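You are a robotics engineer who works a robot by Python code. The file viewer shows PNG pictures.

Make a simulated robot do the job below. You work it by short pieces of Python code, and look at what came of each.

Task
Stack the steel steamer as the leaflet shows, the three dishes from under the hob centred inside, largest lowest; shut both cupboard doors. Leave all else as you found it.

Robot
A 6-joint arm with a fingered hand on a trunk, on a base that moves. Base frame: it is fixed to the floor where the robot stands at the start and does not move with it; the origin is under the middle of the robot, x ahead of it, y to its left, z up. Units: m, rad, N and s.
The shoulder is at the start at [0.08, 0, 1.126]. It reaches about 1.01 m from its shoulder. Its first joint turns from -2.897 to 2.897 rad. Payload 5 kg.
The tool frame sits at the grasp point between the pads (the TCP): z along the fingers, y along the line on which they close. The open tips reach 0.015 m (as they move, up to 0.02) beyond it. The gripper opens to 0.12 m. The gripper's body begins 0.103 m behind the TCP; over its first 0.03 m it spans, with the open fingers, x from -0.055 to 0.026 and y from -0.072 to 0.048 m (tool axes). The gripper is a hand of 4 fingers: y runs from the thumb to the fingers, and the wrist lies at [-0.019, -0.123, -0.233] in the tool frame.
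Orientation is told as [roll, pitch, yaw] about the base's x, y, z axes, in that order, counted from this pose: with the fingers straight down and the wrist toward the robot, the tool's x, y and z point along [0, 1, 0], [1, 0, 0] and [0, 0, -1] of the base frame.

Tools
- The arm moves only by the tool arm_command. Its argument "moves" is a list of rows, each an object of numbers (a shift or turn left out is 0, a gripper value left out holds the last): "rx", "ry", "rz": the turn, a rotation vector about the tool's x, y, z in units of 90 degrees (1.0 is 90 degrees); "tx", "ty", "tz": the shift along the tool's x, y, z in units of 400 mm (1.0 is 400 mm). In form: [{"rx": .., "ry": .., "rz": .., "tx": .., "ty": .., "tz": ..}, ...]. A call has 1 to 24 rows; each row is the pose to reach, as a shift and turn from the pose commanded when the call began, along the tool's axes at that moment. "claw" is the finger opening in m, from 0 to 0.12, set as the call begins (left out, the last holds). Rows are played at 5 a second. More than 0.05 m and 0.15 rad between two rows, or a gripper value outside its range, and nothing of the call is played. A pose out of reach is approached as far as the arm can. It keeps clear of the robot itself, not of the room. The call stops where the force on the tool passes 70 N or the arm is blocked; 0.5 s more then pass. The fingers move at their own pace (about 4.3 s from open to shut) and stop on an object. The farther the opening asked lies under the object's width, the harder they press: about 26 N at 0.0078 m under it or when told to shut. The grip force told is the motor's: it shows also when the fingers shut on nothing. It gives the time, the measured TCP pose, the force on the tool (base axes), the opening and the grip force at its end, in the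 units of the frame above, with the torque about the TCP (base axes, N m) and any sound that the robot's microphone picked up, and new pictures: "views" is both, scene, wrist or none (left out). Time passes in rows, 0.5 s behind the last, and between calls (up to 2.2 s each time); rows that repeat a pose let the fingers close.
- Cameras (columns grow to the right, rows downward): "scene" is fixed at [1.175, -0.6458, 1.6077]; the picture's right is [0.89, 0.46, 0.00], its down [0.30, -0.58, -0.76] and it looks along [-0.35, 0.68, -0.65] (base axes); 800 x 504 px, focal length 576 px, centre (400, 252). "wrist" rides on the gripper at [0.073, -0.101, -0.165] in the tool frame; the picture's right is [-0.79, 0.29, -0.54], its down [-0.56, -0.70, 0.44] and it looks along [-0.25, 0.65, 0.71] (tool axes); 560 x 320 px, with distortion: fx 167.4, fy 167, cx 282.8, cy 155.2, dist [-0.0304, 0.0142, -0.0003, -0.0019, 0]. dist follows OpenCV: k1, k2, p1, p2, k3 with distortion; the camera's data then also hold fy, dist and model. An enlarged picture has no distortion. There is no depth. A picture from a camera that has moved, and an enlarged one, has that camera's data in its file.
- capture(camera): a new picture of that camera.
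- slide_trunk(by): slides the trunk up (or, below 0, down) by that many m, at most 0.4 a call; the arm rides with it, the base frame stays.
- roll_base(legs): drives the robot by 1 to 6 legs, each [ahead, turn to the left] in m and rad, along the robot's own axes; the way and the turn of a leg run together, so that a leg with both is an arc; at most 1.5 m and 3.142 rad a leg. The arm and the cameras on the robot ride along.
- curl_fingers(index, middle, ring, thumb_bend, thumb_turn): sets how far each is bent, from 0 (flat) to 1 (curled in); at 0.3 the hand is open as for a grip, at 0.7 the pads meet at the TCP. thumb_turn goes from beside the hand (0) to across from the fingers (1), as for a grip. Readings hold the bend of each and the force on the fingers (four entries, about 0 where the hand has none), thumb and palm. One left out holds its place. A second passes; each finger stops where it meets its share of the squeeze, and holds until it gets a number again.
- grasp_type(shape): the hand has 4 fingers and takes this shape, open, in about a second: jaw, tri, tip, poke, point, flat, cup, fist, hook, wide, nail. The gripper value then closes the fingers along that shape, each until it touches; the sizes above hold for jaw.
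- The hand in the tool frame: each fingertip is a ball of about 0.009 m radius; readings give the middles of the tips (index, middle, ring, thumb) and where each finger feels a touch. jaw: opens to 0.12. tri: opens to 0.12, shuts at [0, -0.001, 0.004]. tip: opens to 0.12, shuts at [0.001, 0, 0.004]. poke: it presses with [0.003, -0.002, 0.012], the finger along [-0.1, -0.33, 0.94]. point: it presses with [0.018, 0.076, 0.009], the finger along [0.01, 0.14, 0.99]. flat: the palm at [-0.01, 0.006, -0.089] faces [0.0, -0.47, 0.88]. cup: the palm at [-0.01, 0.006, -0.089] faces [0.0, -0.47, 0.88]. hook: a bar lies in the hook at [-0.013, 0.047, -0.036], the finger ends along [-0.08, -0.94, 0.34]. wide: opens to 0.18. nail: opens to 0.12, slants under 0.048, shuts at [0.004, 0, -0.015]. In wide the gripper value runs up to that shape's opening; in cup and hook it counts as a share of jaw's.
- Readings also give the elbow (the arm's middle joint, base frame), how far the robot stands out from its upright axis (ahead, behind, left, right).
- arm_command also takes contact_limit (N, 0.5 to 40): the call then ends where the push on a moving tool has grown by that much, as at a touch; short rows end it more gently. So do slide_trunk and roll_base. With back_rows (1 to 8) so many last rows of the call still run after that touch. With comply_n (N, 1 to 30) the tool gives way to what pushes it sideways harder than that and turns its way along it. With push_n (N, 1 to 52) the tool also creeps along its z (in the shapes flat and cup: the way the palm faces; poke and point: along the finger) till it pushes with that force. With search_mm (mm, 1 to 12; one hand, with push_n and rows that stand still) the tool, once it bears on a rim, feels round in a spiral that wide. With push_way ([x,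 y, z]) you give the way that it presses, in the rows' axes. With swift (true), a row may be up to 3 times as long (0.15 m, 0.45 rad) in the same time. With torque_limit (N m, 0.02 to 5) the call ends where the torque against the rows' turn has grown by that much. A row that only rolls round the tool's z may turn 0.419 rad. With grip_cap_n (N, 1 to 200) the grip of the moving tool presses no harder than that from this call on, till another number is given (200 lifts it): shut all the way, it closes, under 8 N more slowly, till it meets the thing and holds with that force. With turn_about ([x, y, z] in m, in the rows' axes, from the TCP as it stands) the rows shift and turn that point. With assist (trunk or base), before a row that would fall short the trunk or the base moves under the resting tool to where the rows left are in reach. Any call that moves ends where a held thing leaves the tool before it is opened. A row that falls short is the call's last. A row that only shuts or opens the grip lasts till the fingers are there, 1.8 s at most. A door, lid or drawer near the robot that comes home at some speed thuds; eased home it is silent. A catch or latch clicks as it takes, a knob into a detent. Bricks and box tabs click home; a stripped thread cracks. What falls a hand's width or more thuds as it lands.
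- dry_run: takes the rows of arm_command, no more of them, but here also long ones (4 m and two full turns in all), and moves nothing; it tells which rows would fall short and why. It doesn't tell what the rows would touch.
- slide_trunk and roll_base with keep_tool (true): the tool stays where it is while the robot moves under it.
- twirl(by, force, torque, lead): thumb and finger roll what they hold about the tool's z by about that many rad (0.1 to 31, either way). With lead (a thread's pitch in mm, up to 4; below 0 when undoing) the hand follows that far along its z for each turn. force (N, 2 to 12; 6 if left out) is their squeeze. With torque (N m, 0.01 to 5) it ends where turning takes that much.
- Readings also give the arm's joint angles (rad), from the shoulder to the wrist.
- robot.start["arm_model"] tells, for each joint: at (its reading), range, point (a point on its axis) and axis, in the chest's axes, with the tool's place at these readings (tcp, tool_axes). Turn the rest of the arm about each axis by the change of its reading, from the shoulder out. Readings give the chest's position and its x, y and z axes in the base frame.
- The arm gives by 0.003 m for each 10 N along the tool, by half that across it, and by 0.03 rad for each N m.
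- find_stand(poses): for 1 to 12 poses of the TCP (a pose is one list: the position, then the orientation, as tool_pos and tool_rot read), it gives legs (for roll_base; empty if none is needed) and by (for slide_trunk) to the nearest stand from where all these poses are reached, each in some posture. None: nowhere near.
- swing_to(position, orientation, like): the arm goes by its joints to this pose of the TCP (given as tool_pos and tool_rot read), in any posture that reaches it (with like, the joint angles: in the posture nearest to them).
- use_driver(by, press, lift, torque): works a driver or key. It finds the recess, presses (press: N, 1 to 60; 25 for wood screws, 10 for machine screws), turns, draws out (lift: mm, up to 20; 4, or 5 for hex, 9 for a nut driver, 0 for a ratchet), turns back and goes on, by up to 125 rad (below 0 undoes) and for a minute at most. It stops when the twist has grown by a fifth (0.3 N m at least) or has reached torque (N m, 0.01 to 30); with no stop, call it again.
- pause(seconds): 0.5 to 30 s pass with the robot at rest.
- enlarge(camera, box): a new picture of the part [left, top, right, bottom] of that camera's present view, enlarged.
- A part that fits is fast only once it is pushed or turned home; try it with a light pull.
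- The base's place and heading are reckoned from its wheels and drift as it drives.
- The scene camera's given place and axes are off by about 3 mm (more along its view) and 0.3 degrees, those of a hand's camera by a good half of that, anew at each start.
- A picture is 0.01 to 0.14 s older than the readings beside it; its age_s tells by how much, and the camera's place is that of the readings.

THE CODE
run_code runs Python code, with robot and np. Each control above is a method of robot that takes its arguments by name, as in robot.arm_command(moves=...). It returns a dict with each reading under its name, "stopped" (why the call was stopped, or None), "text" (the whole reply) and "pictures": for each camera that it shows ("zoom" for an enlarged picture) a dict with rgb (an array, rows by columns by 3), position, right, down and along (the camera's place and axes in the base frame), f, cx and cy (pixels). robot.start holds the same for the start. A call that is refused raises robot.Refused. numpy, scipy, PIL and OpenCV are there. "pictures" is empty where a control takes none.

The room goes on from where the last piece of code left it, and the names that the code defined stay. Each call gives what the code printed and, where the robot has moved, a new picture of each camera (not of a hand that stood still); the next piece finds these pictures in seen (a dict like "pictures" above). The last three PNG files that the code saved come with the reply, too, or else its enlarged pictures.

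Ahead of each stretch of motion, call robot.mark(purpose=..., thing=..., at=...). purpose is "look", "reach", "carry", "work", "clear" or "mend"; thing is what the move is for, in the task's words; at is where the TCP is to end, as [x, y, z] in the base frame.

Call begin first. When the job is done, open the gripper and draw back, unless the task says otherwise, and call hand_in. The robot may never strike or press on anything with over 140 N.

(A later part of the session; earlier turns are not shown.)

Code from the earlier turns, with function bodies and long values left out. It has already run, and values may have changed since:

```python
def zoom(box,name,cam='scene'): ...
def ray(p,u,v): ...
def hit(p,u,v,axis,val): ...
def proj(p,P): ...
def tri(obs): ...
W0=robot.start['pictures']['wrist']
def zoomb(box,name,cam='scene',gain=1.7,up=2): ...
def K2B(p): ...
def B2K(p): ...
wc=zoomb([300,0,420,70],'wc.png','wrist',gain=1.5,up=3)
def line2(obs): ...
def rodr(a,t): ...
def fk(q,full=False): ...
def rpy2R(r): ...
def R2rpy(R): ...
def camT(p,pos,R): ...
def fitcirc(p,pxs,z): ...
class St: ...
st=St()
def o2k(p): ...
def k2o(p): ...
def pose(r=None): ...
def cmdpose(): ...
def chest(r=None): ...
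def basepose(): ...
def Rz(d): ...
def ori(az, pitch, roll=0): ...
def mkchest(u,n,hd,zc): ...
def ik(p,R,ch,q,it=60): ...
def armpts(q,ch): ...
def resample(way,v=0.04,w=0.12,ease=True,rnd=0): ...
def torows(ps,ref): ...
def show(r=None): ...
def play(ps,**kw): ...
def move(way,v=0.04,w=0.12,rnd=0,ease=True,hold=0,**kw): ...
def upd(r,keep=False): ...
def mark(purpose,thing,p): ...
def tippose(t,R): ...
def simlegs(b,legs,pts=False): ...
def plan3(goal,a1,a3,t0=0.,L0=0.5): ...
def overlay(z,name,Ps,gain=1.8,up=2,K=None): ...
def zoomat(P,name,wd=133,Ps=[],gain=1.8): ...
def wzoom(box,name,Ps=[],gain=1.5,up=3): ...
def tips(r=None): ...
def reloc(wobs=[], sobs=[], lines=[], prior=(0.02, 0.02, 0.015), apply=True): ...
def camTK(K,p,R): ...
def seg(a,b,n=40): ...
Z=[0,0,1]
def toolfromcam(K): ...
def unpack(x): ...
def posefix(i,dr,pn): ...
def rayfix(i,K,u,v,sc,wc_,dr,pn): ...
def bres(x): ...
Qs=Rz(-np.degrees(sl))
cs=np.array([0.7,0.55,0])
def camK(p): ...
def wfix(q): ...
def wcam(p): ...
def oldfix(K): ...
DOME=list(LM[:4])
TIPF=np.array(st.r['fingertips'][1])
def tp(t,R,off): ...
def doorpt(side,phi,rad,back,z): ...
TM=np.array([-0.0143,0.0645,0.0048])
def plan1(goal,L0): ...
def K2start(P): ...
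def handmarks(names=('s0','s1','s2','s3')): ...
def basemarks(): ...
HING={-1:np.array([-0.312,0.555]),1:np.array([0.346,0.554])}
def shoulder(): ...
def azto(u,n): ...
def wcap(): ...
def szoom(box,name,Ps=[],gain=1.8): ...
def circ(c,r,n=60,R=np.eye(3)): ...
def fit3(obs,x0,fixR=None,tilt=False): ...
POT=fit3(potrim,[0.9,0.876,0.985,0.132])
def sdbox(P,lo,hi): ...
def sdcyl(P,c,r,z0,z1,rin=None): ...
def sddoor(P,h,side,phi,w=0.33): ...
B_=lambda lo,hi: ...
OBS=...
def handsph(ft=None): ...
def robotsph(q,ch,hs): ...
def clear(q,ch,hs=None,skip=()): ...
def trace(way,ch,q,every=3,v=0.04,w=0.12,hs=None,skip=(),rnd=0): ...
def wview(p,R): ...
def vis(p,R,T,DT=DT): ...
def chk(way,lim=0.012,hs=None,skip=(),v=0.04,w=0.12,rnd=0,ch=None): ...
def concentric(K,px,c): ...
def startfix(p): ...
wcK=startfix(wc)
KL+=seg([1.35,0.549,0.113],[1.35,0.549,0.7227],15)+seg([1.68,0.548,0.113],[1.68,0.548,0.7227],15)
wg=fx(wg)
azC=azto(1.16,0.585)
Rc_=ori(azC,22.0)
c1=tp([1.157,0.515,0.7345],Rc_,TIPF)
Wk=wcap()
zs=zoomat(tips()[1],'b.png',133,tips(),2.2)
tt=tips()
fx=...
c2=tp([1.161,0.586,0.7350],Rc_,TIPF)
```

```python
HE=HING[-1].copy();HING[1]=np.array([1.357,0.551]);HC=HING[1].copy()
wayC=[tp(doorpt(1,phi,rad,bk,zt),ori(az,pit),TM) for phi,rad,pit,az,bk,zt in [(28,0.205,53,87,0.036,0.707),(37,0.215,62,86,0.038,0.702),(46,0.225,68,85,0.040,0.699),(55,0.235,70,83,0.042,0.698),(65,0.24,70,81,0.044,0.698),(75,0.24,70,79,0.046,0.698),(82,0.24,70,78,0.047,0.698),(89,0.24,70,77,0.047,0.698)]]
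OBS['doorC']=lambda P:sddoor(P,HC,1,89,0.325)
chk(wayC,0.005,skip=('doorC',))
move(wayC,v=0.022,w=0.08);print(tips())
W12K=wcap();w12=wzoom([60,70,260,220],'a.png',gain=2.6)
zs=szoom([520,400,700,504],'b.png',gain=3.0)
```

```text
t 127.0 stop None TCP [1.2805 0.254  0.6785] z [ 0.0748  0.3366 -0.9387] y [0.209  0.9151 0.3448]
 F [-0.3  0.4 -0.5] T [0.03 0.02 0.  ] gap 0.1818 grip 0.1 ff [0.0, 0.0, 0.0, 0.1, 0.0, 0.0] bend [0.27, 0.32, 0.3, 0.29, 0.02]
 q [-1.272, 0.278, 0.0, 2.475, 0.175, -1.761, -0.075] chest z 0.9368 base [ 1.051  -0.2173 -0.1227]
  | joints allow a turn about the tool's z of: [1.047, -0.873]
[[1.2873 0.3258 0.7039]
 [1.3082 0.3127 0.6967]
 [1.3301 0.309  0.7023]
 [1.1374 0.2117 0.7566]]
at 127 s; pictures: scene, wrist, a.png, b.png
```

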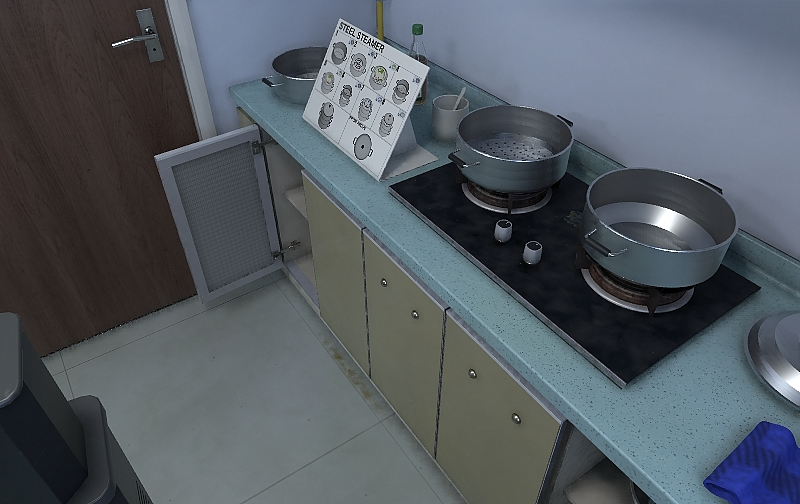

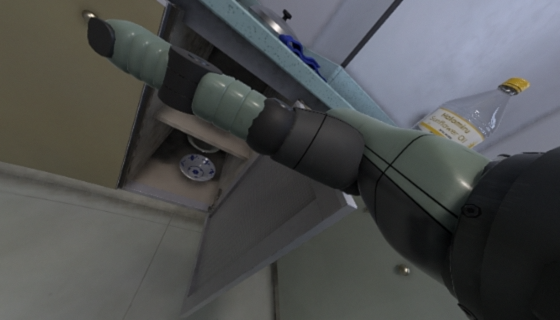

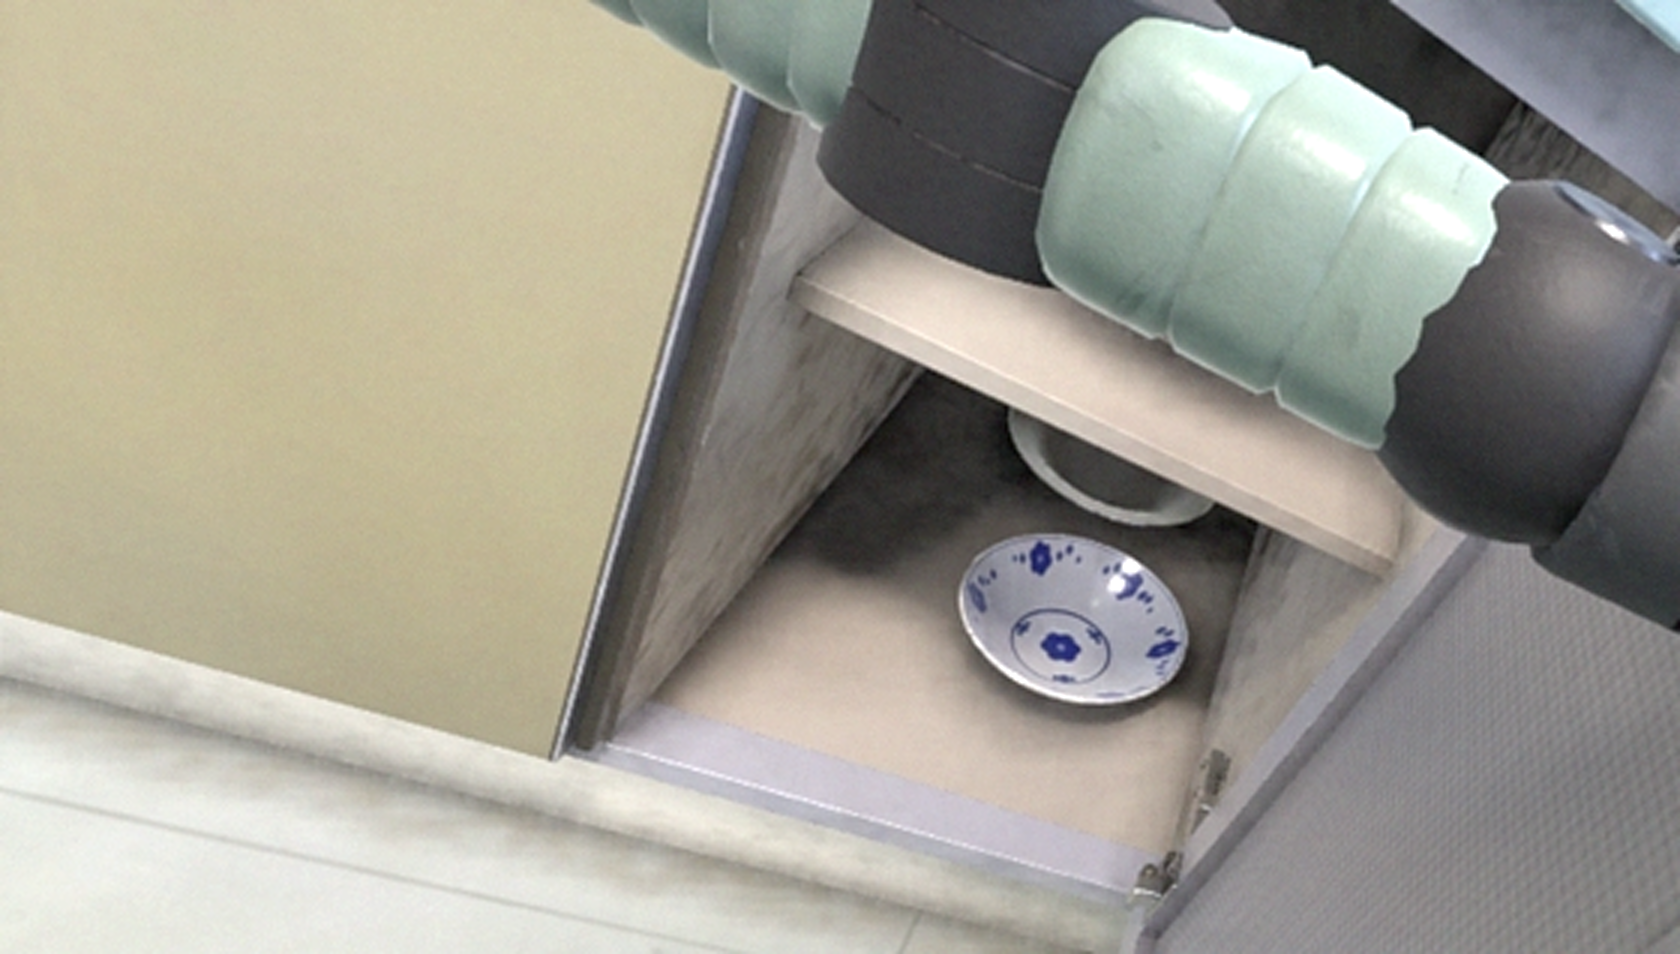

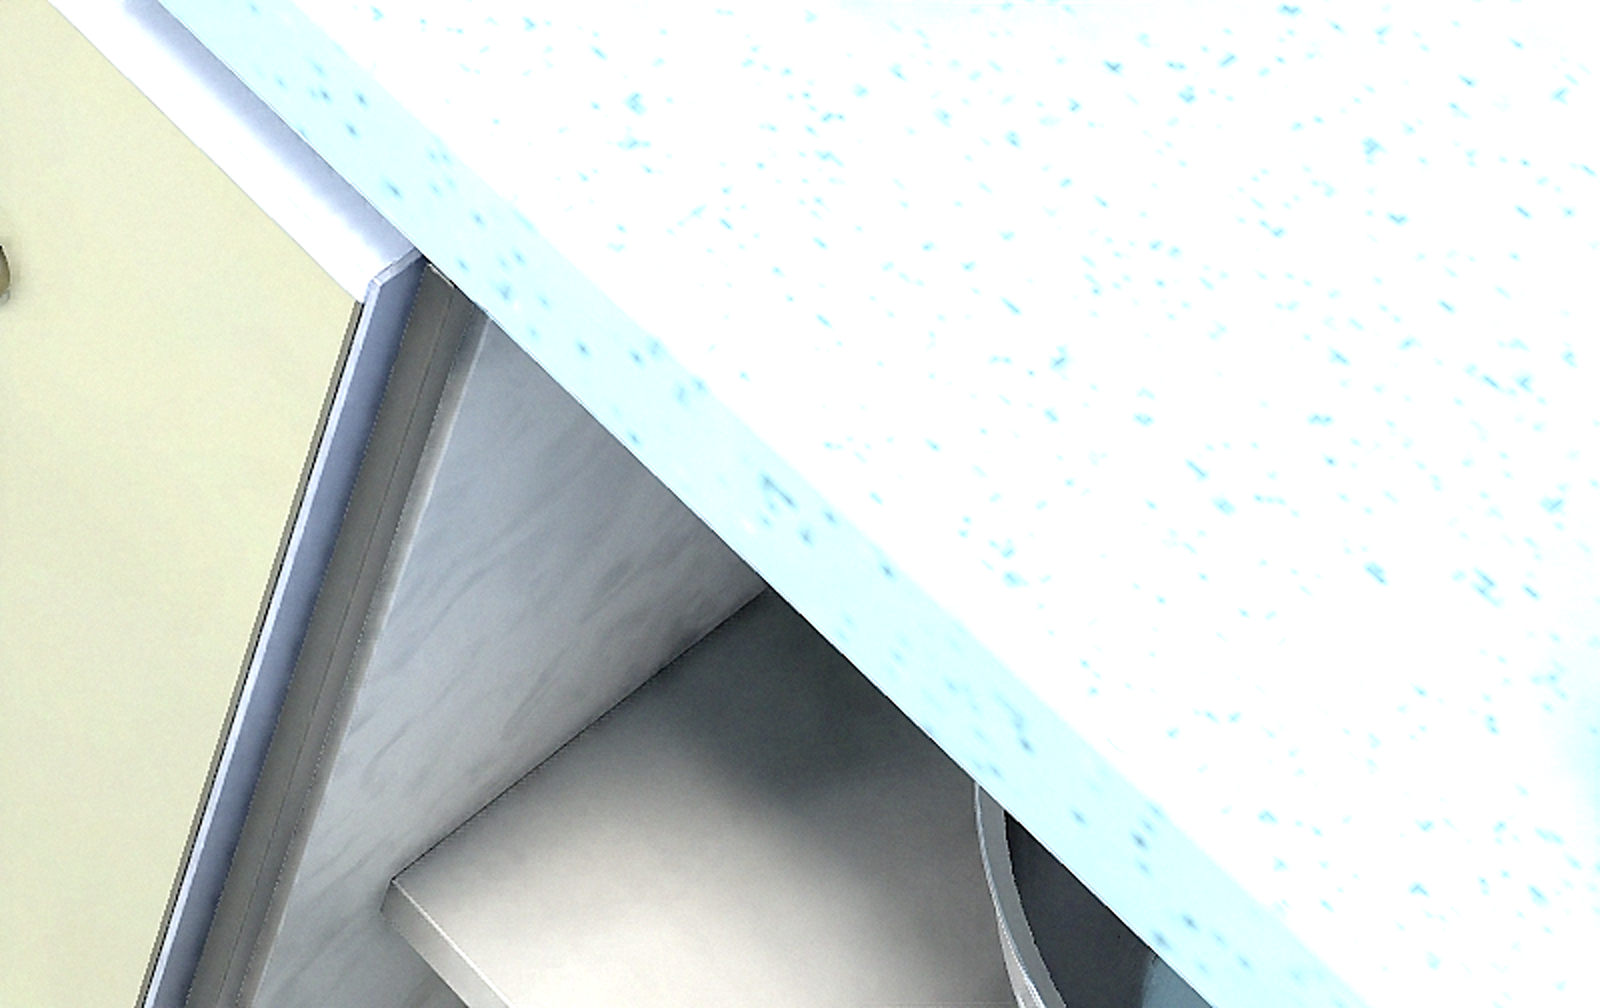

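```python
w12b=wzoom([155,125,250,190],'a.png',gain=3.0)
w12c=wzoom([235,0,375,90],'b.png',gain=1.8)
w12d=wzoom([330,50,560,170],'c.png',gain=1.8)
print(W12K['position'])
```

```text
[1.1784 0.1206 0.7979]
at 127 s; pictures: a.png, b.png, c.png
```

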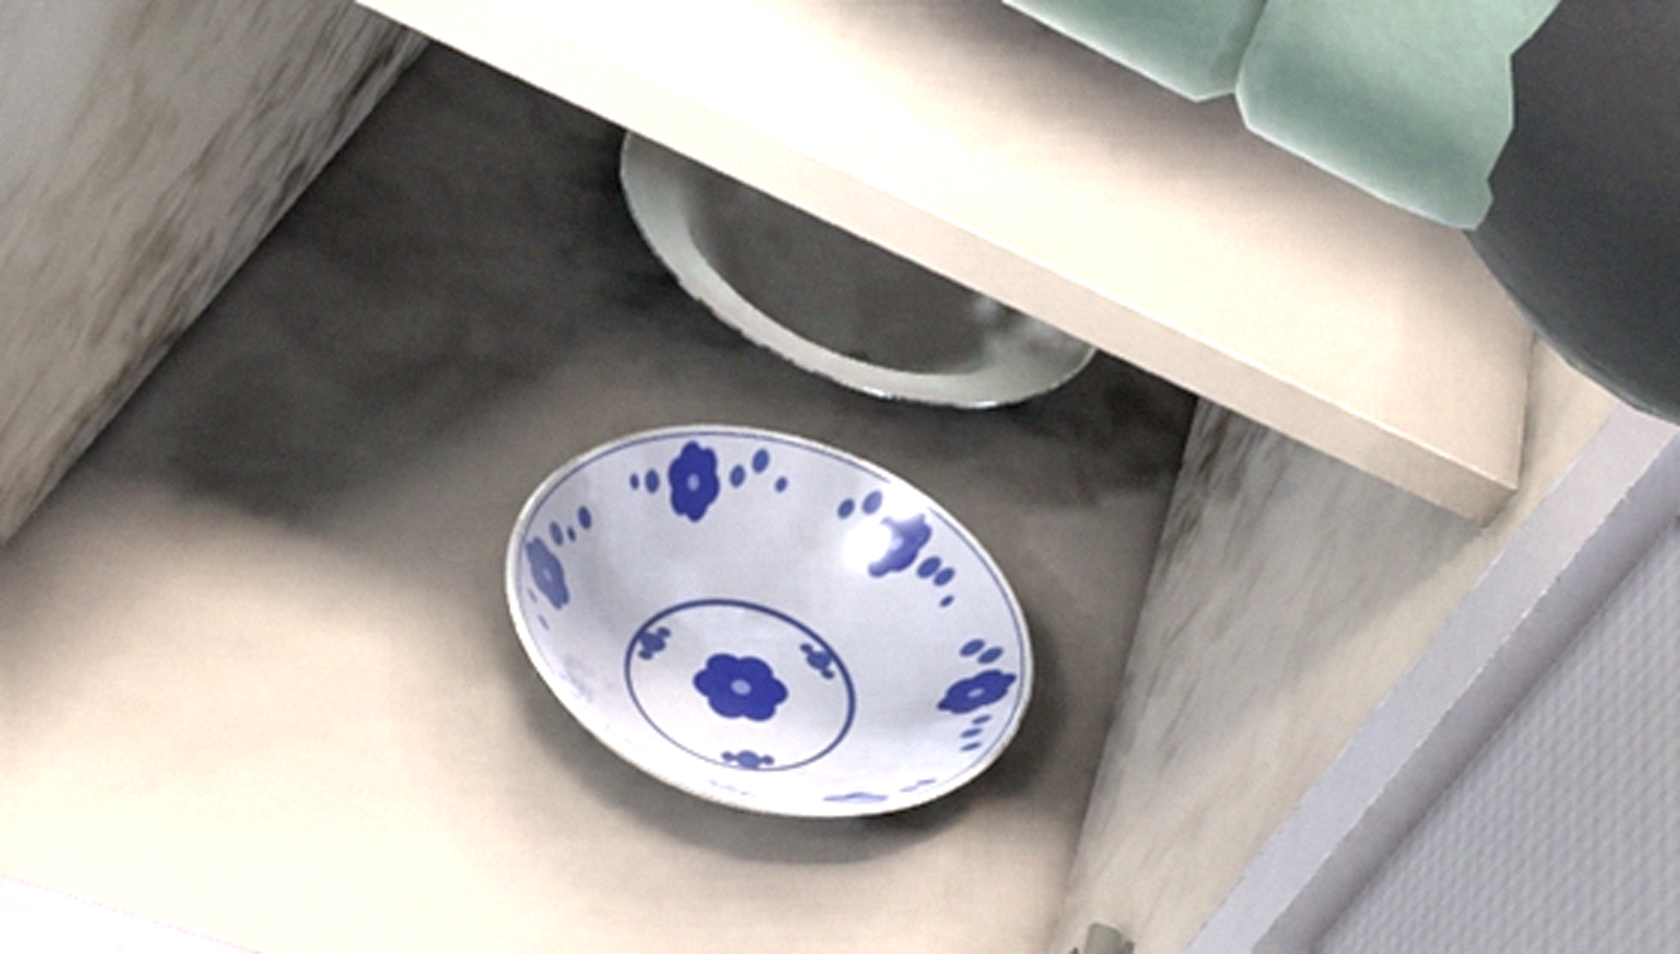

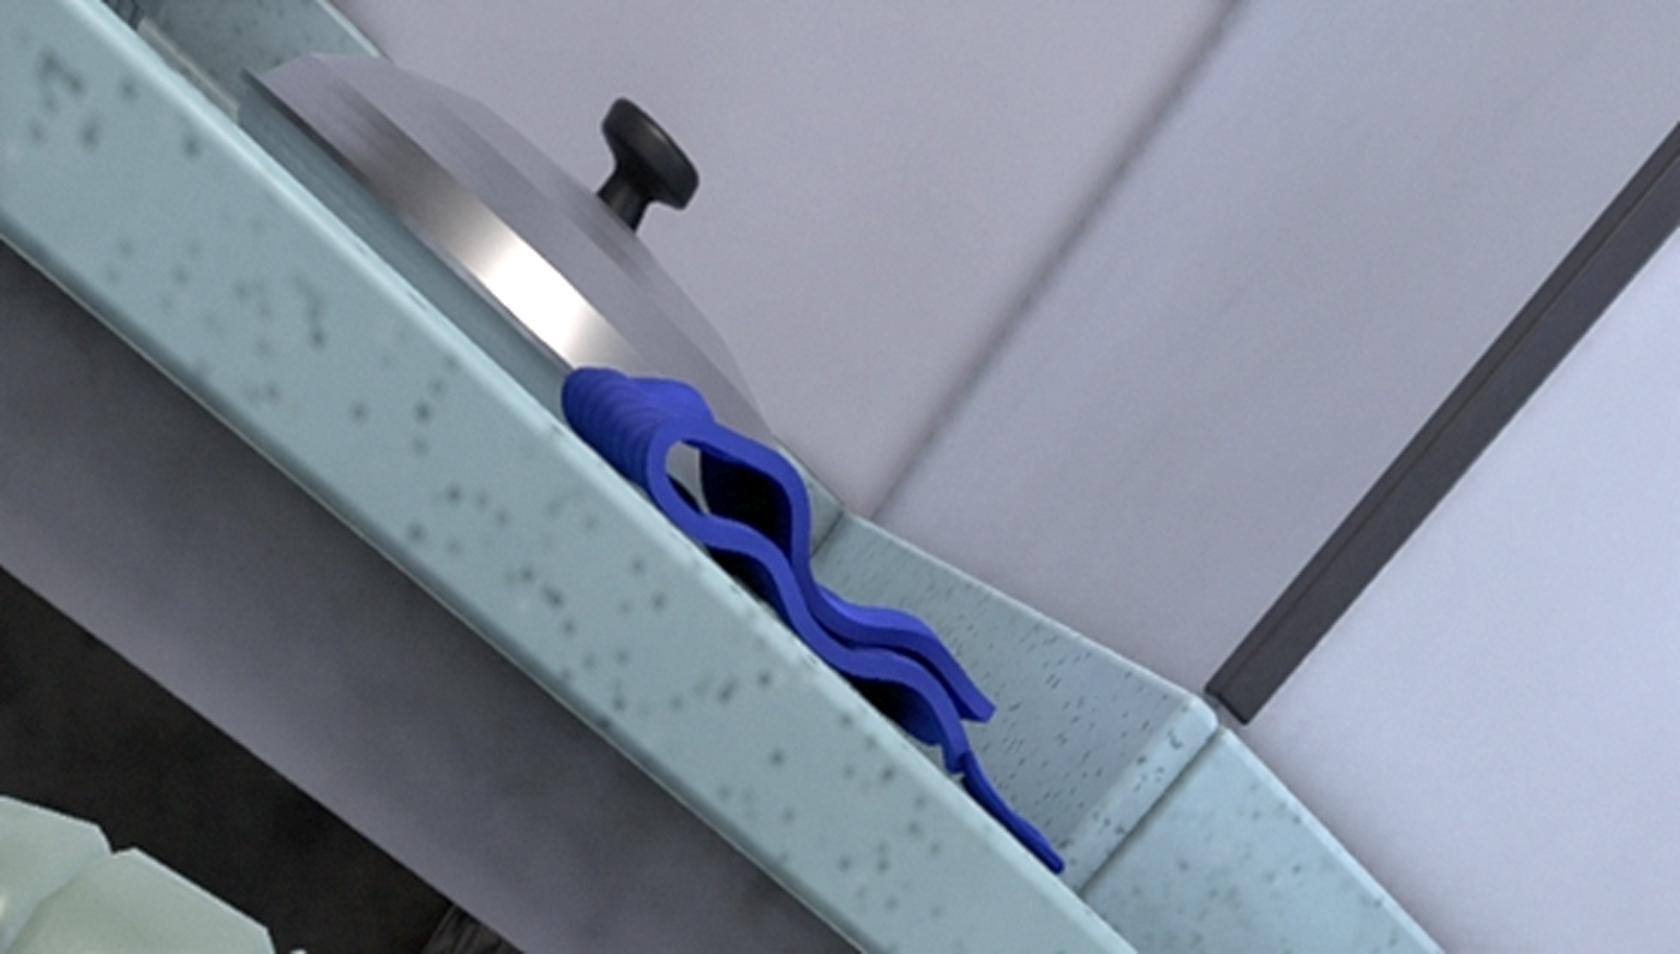

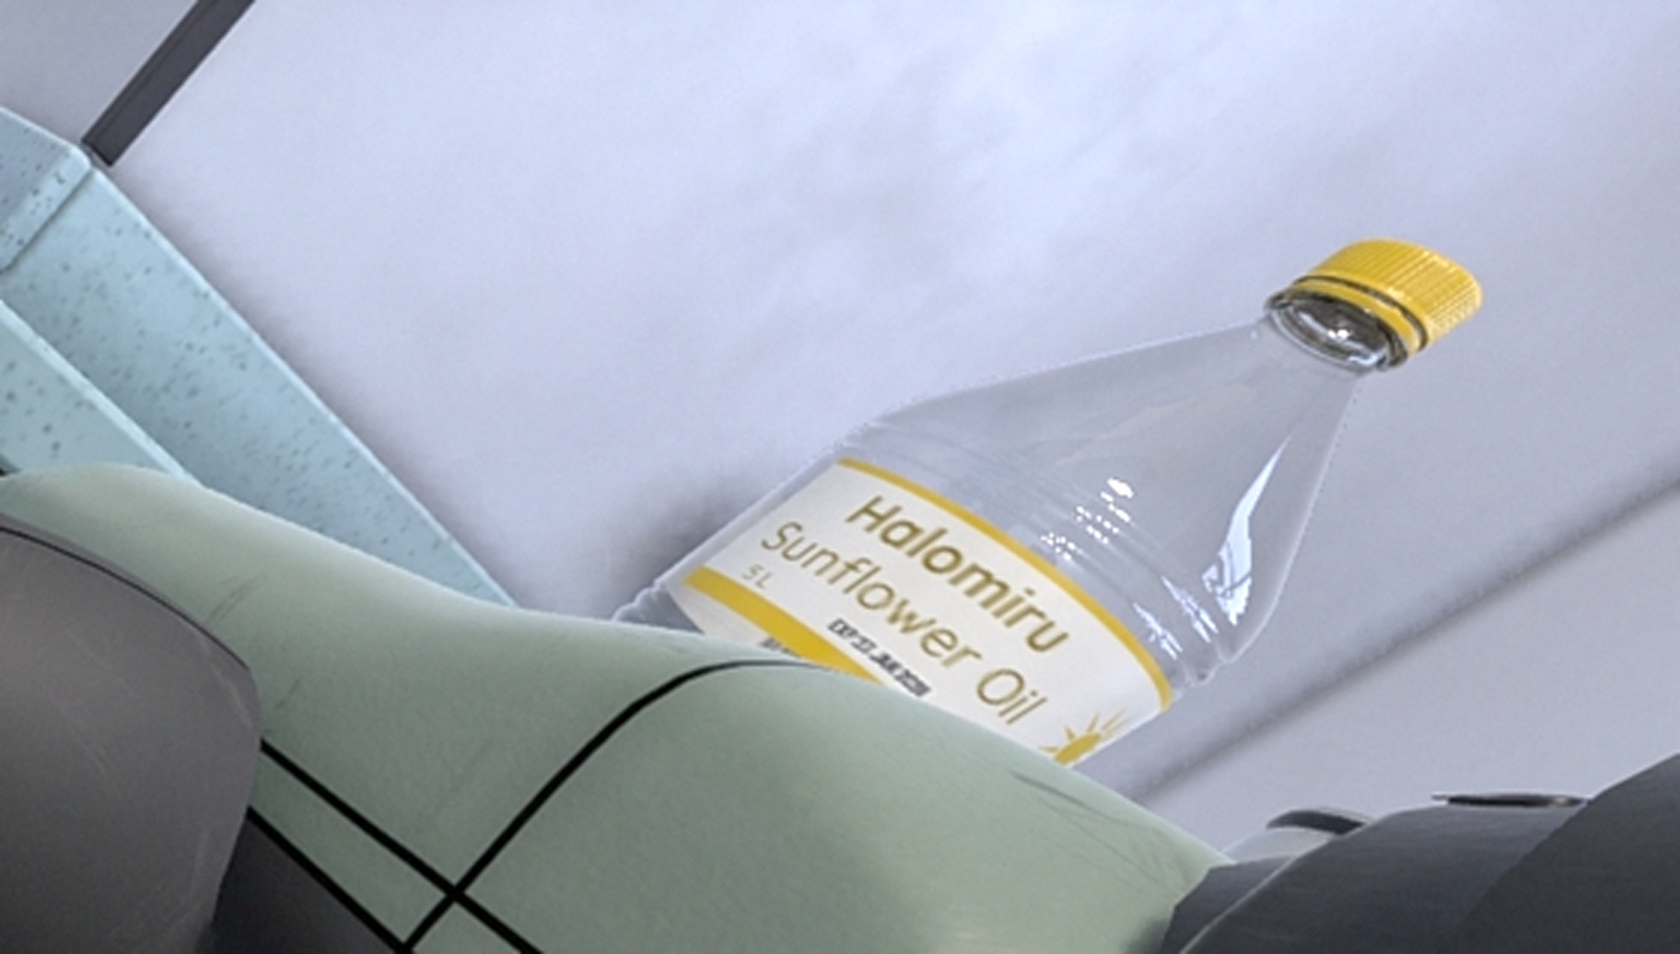

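```python
mark('clear','single cupboard door',[1.24,0.27,0.69])
move([(np.array([1.235,0.275,0.685]),ori(80,66))])
upd(robot.grasp_type(shape='tri'),keep=True);print(st.r['fingertips'])
W13K=wcap();w13=wzoom([130,40,300,190],'a.png',gain=3.0)
```

```text
t 127.8 stop None TCP [1.2359 0.2745 0.6842] z [ 0.0693  0.4027 -0.9127] y [0.1548 0.8994 0.4087]
 F [-0.2 -0.7 -0.6] T [0.03 0.01 0.04] gap 0.1818 grip 0.2 ff [0.0, 0.1, 0.0, 0.0, 0.1, 0.0] bend [0.27, 0.32, 0.3, 0.29, 0.02]
 q [-1.391, 0.239, 0.0, 2.484, 0.117, -1.658, -0.054] chest z 0.9368 base [ 1.051  -0.2173 -0.1227]
  | joints allow a turn about the tool's z of: [1.222, -1.047]
t 128.7 stop None TCP [1.236  0.2745 0.684 ] z [ 0.0685  0.4047 -0.9119] y [0.1565 0.8983 0.4105]
 F [-0.5  0.7 -0.2] T [-0.01 -0.03  0.03] gap 0.1197 grip 0.0 ff [0.0, 0.1, 0.0, 0.1, 0.1, 0.0] bend [0.3, 0.3, 0.94, 0.27, 0.94]
 q [-1.389, 0.239, 0.0, 2.484, 0.12, -1.656, -0.054] chest z 0.9368 base [ 1.051  -0.2173 -0.1227]
[[0.0104, 0.0684, 0.0044], [-0.0109, 0.0692, 0.0043], [-0.0335, -0.0076, -0.0628], [0.0084, -0.0714, 0.0015]]
at 129 s; pictures: scene, wrist, a.png
```

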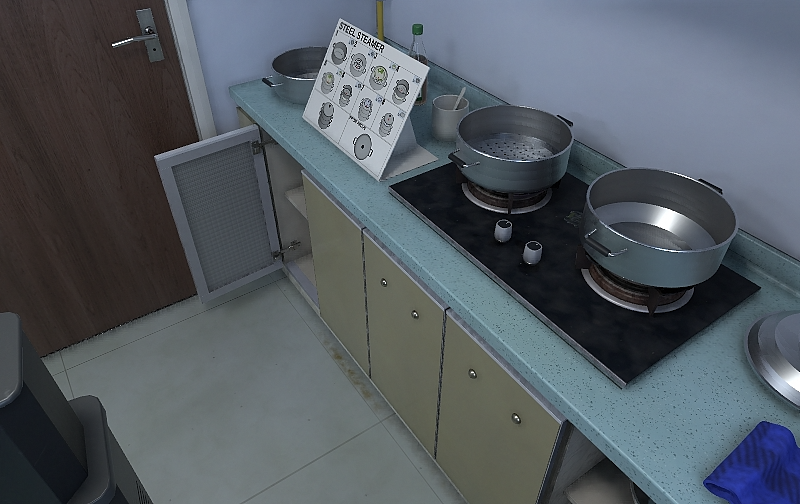

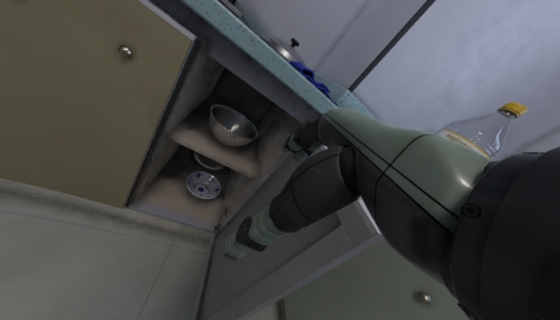

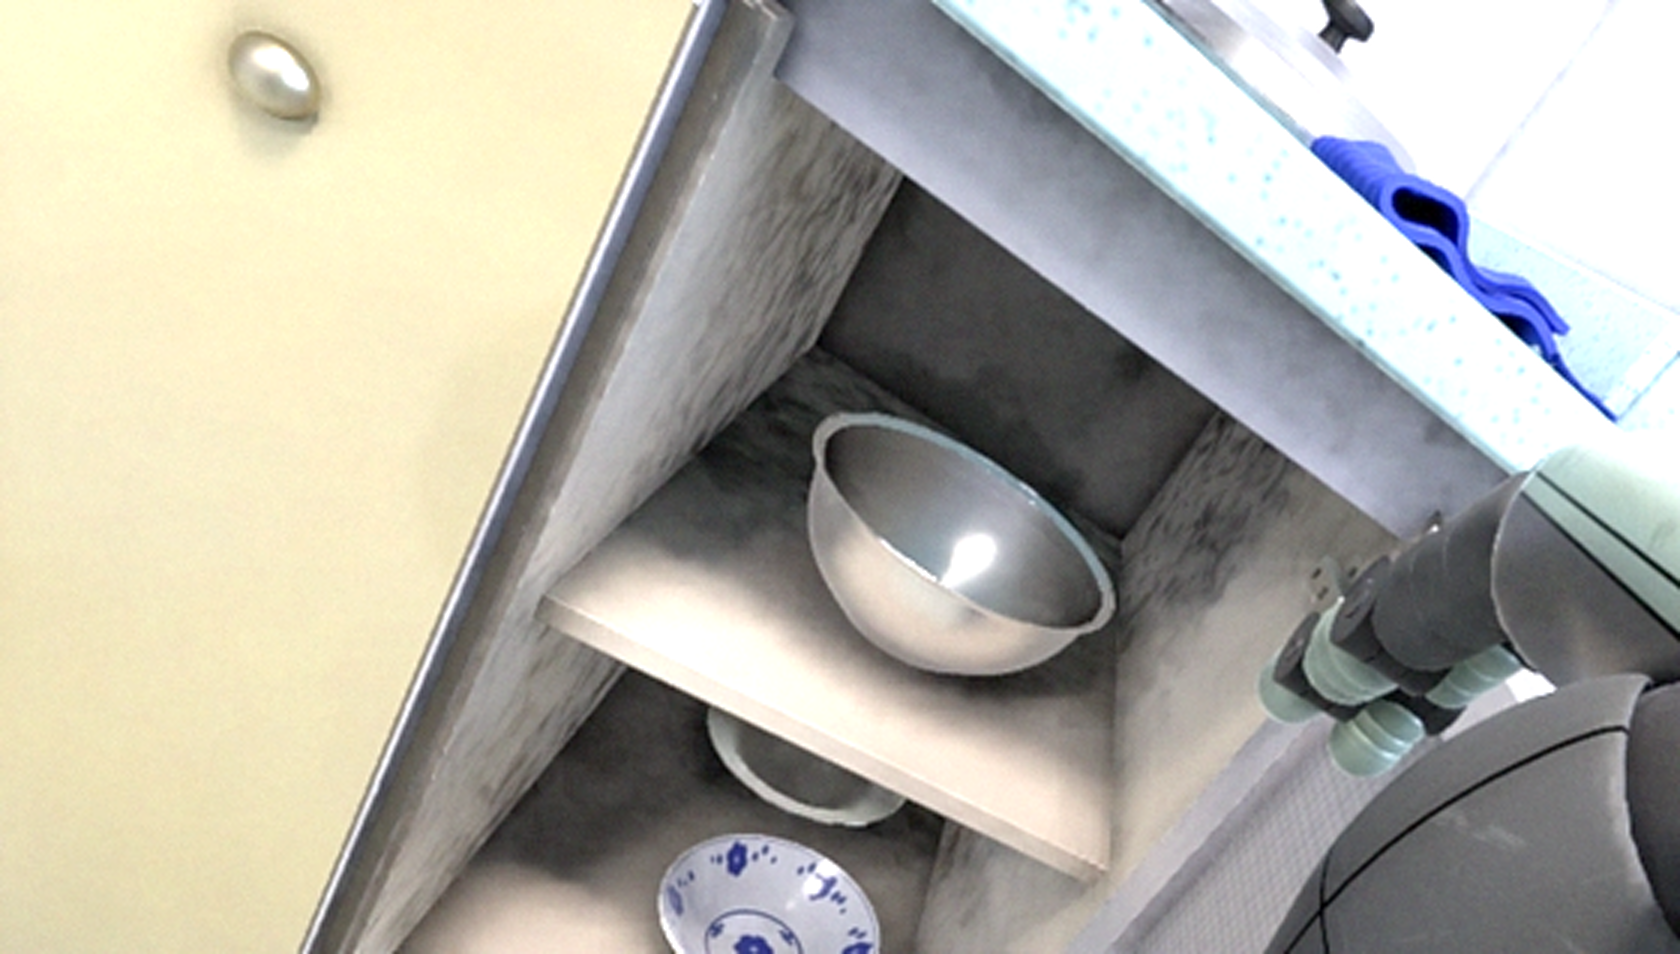

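```python
w13b=wzoom([158,142,253,207],'x.png',gain=3.0)
mark('look','trivet on the worktop',[1.235,0.275,1.085])
upd(robot.slide_trunk(by=0.4))
W14K=wcap();overlay(W14K,'a.png',[],1.7,3,W14K)
```

```text
t 134.1 stop None TCP [1.2371 0.2755 1.0824] z [ 0.0663  0.4061 -0.9114] y [0.1555 0.8981 0.4114]
 F [ 0.5  0.7 -0.3] T [ 0.    0.04 -0.03] gap 0.1141 grip 0.1 ff [0.1, 0.1, 0.0, 0.0, 0.1, 0.0] bend [0.3, 0.3, 0.95, 0.34, 0.97]
 q [-1.391, 0.239, 0.0, 2.482, 0.119, -1.656, -0.052] chest z 1.3366 base [ 1.051  -0.2173 -0.1227]
at 134 s; pictures: scene, wrist, x.png, a.png
```

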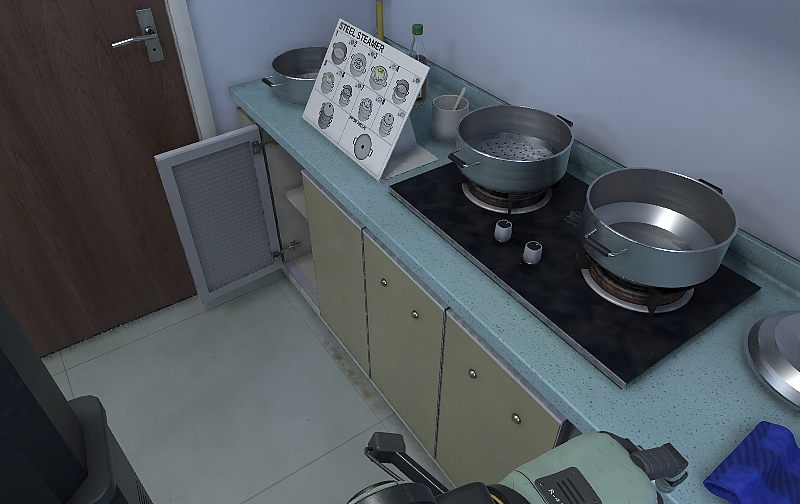

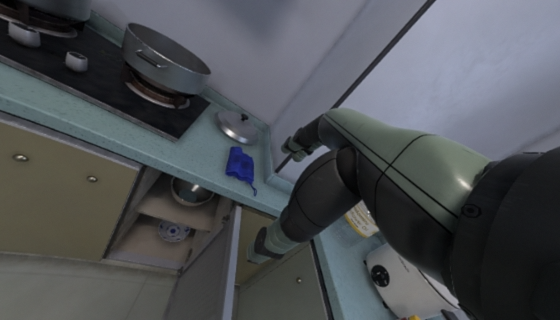

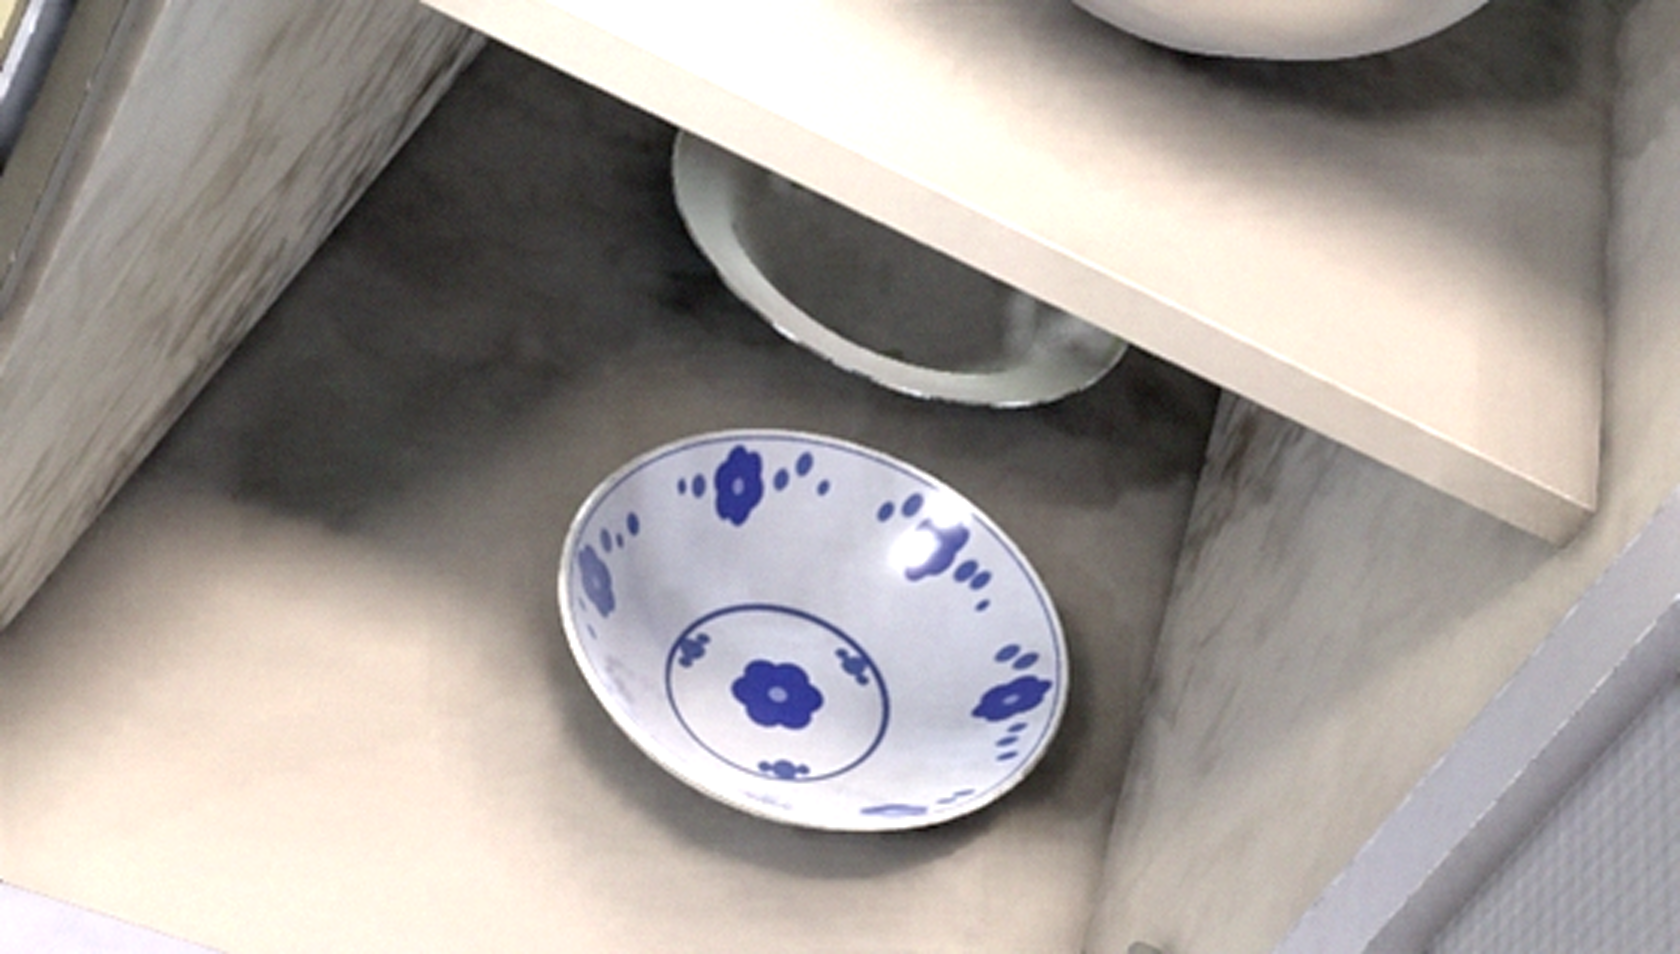

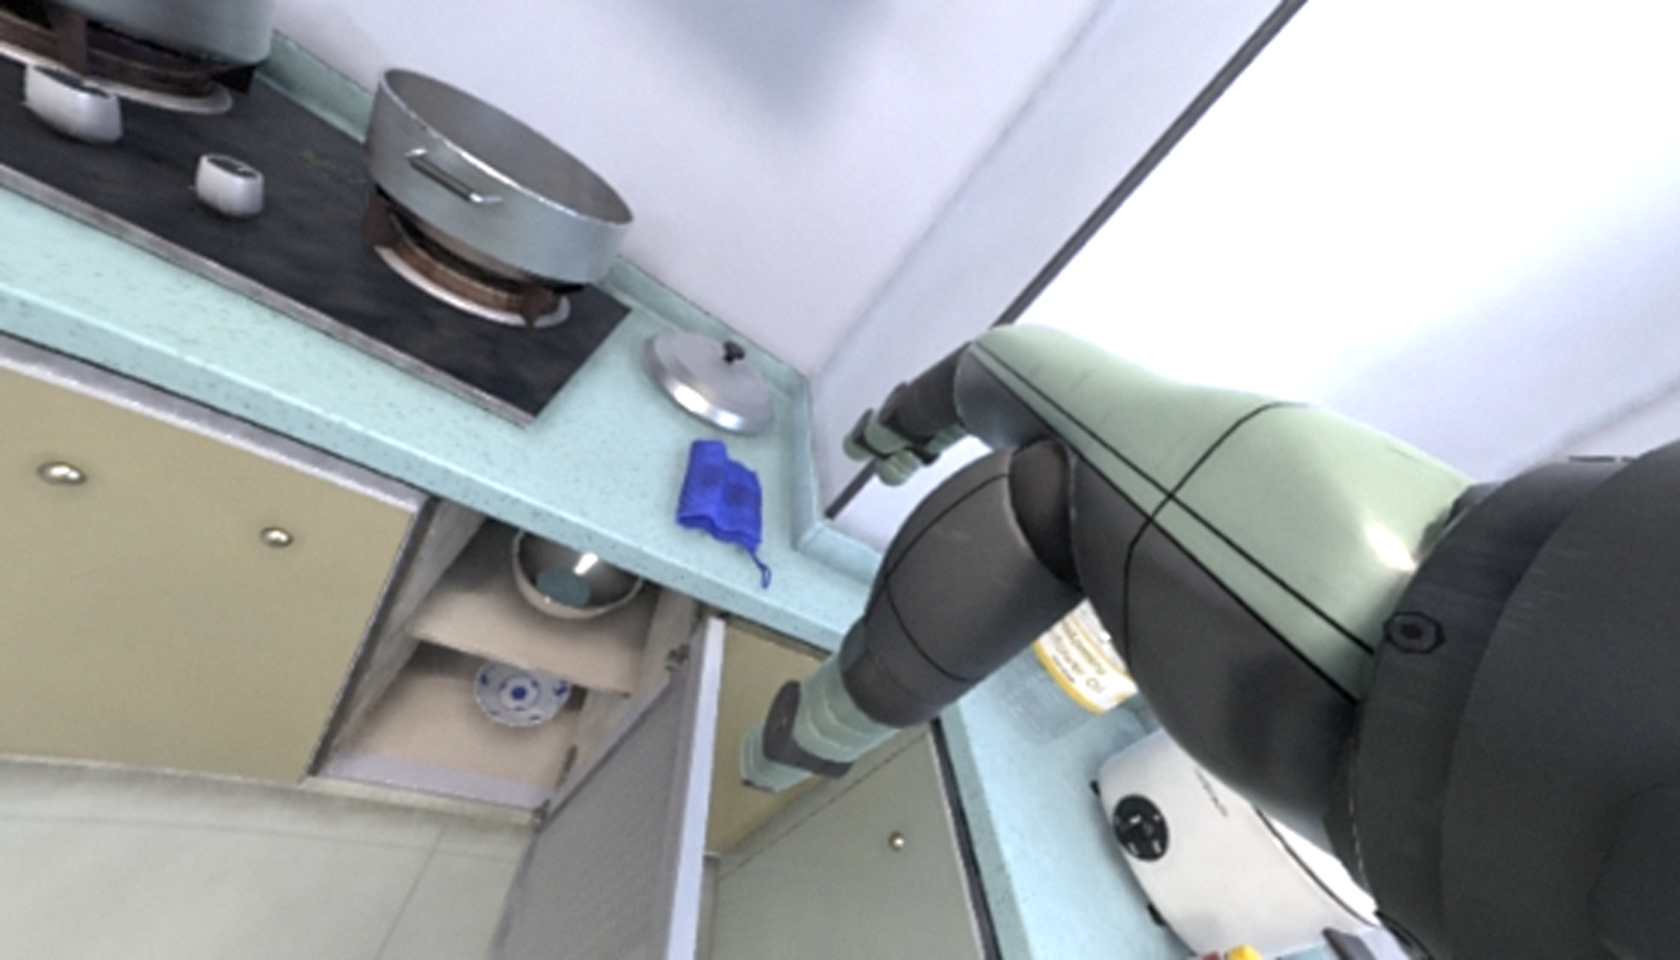

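```python
w14p=wzoom([105,12,230,112],'a.png',gain=1.8)
w14l=wzoom([192,100,287,154],'b.png',gain=1.8)
w14b=wzoom([110,195,230,275],'c.png',gain=2.4)
legs=plan3([0.02,-0.03,6],-0.15,-0.25,-0.1,-0.7);print(legs)
P=simlegs(basepose(),legs,True);print(P.max(0),P.min(0))
mark('look','trivet behind the leaflet',[-0.08,0.82,1.25])
upd(robot.roll_base(legs=legs))
```

```text
[[-0.15, -0.10361816175809281], [-0.6515707058287394, 0.0], [-0.25, 0.33102203991079926]]
[ 1.0473 -0.0259  0.1047] [ 0.02   -0.2169 -0.2263]
t 140.9 stop None TCP [0.1168 0.5056 1.0837] z [-0.0086  0.4077 -0.9131] y [-0.0215  0.9128  0.4078]
 F [ 0.1  0.2 -0.4] T [-0.05 -0.02 -0.02] gap 0.1141 grip 0.0 ff [0.0, 0.0, 0.0, 0.0, 0.0, 0.0] bend [0.3, 0.3, 0.95, 0.34, 0.97]
 q [-1.391, 0.244, 0.0, 2.48, 0.119, -1.662, -0.054] chest z 1.3364 base [ 0.0297 -0.0133  0.0643]
at 141 s; pictures: scene, wrist, a.png, b.png, c.png
```

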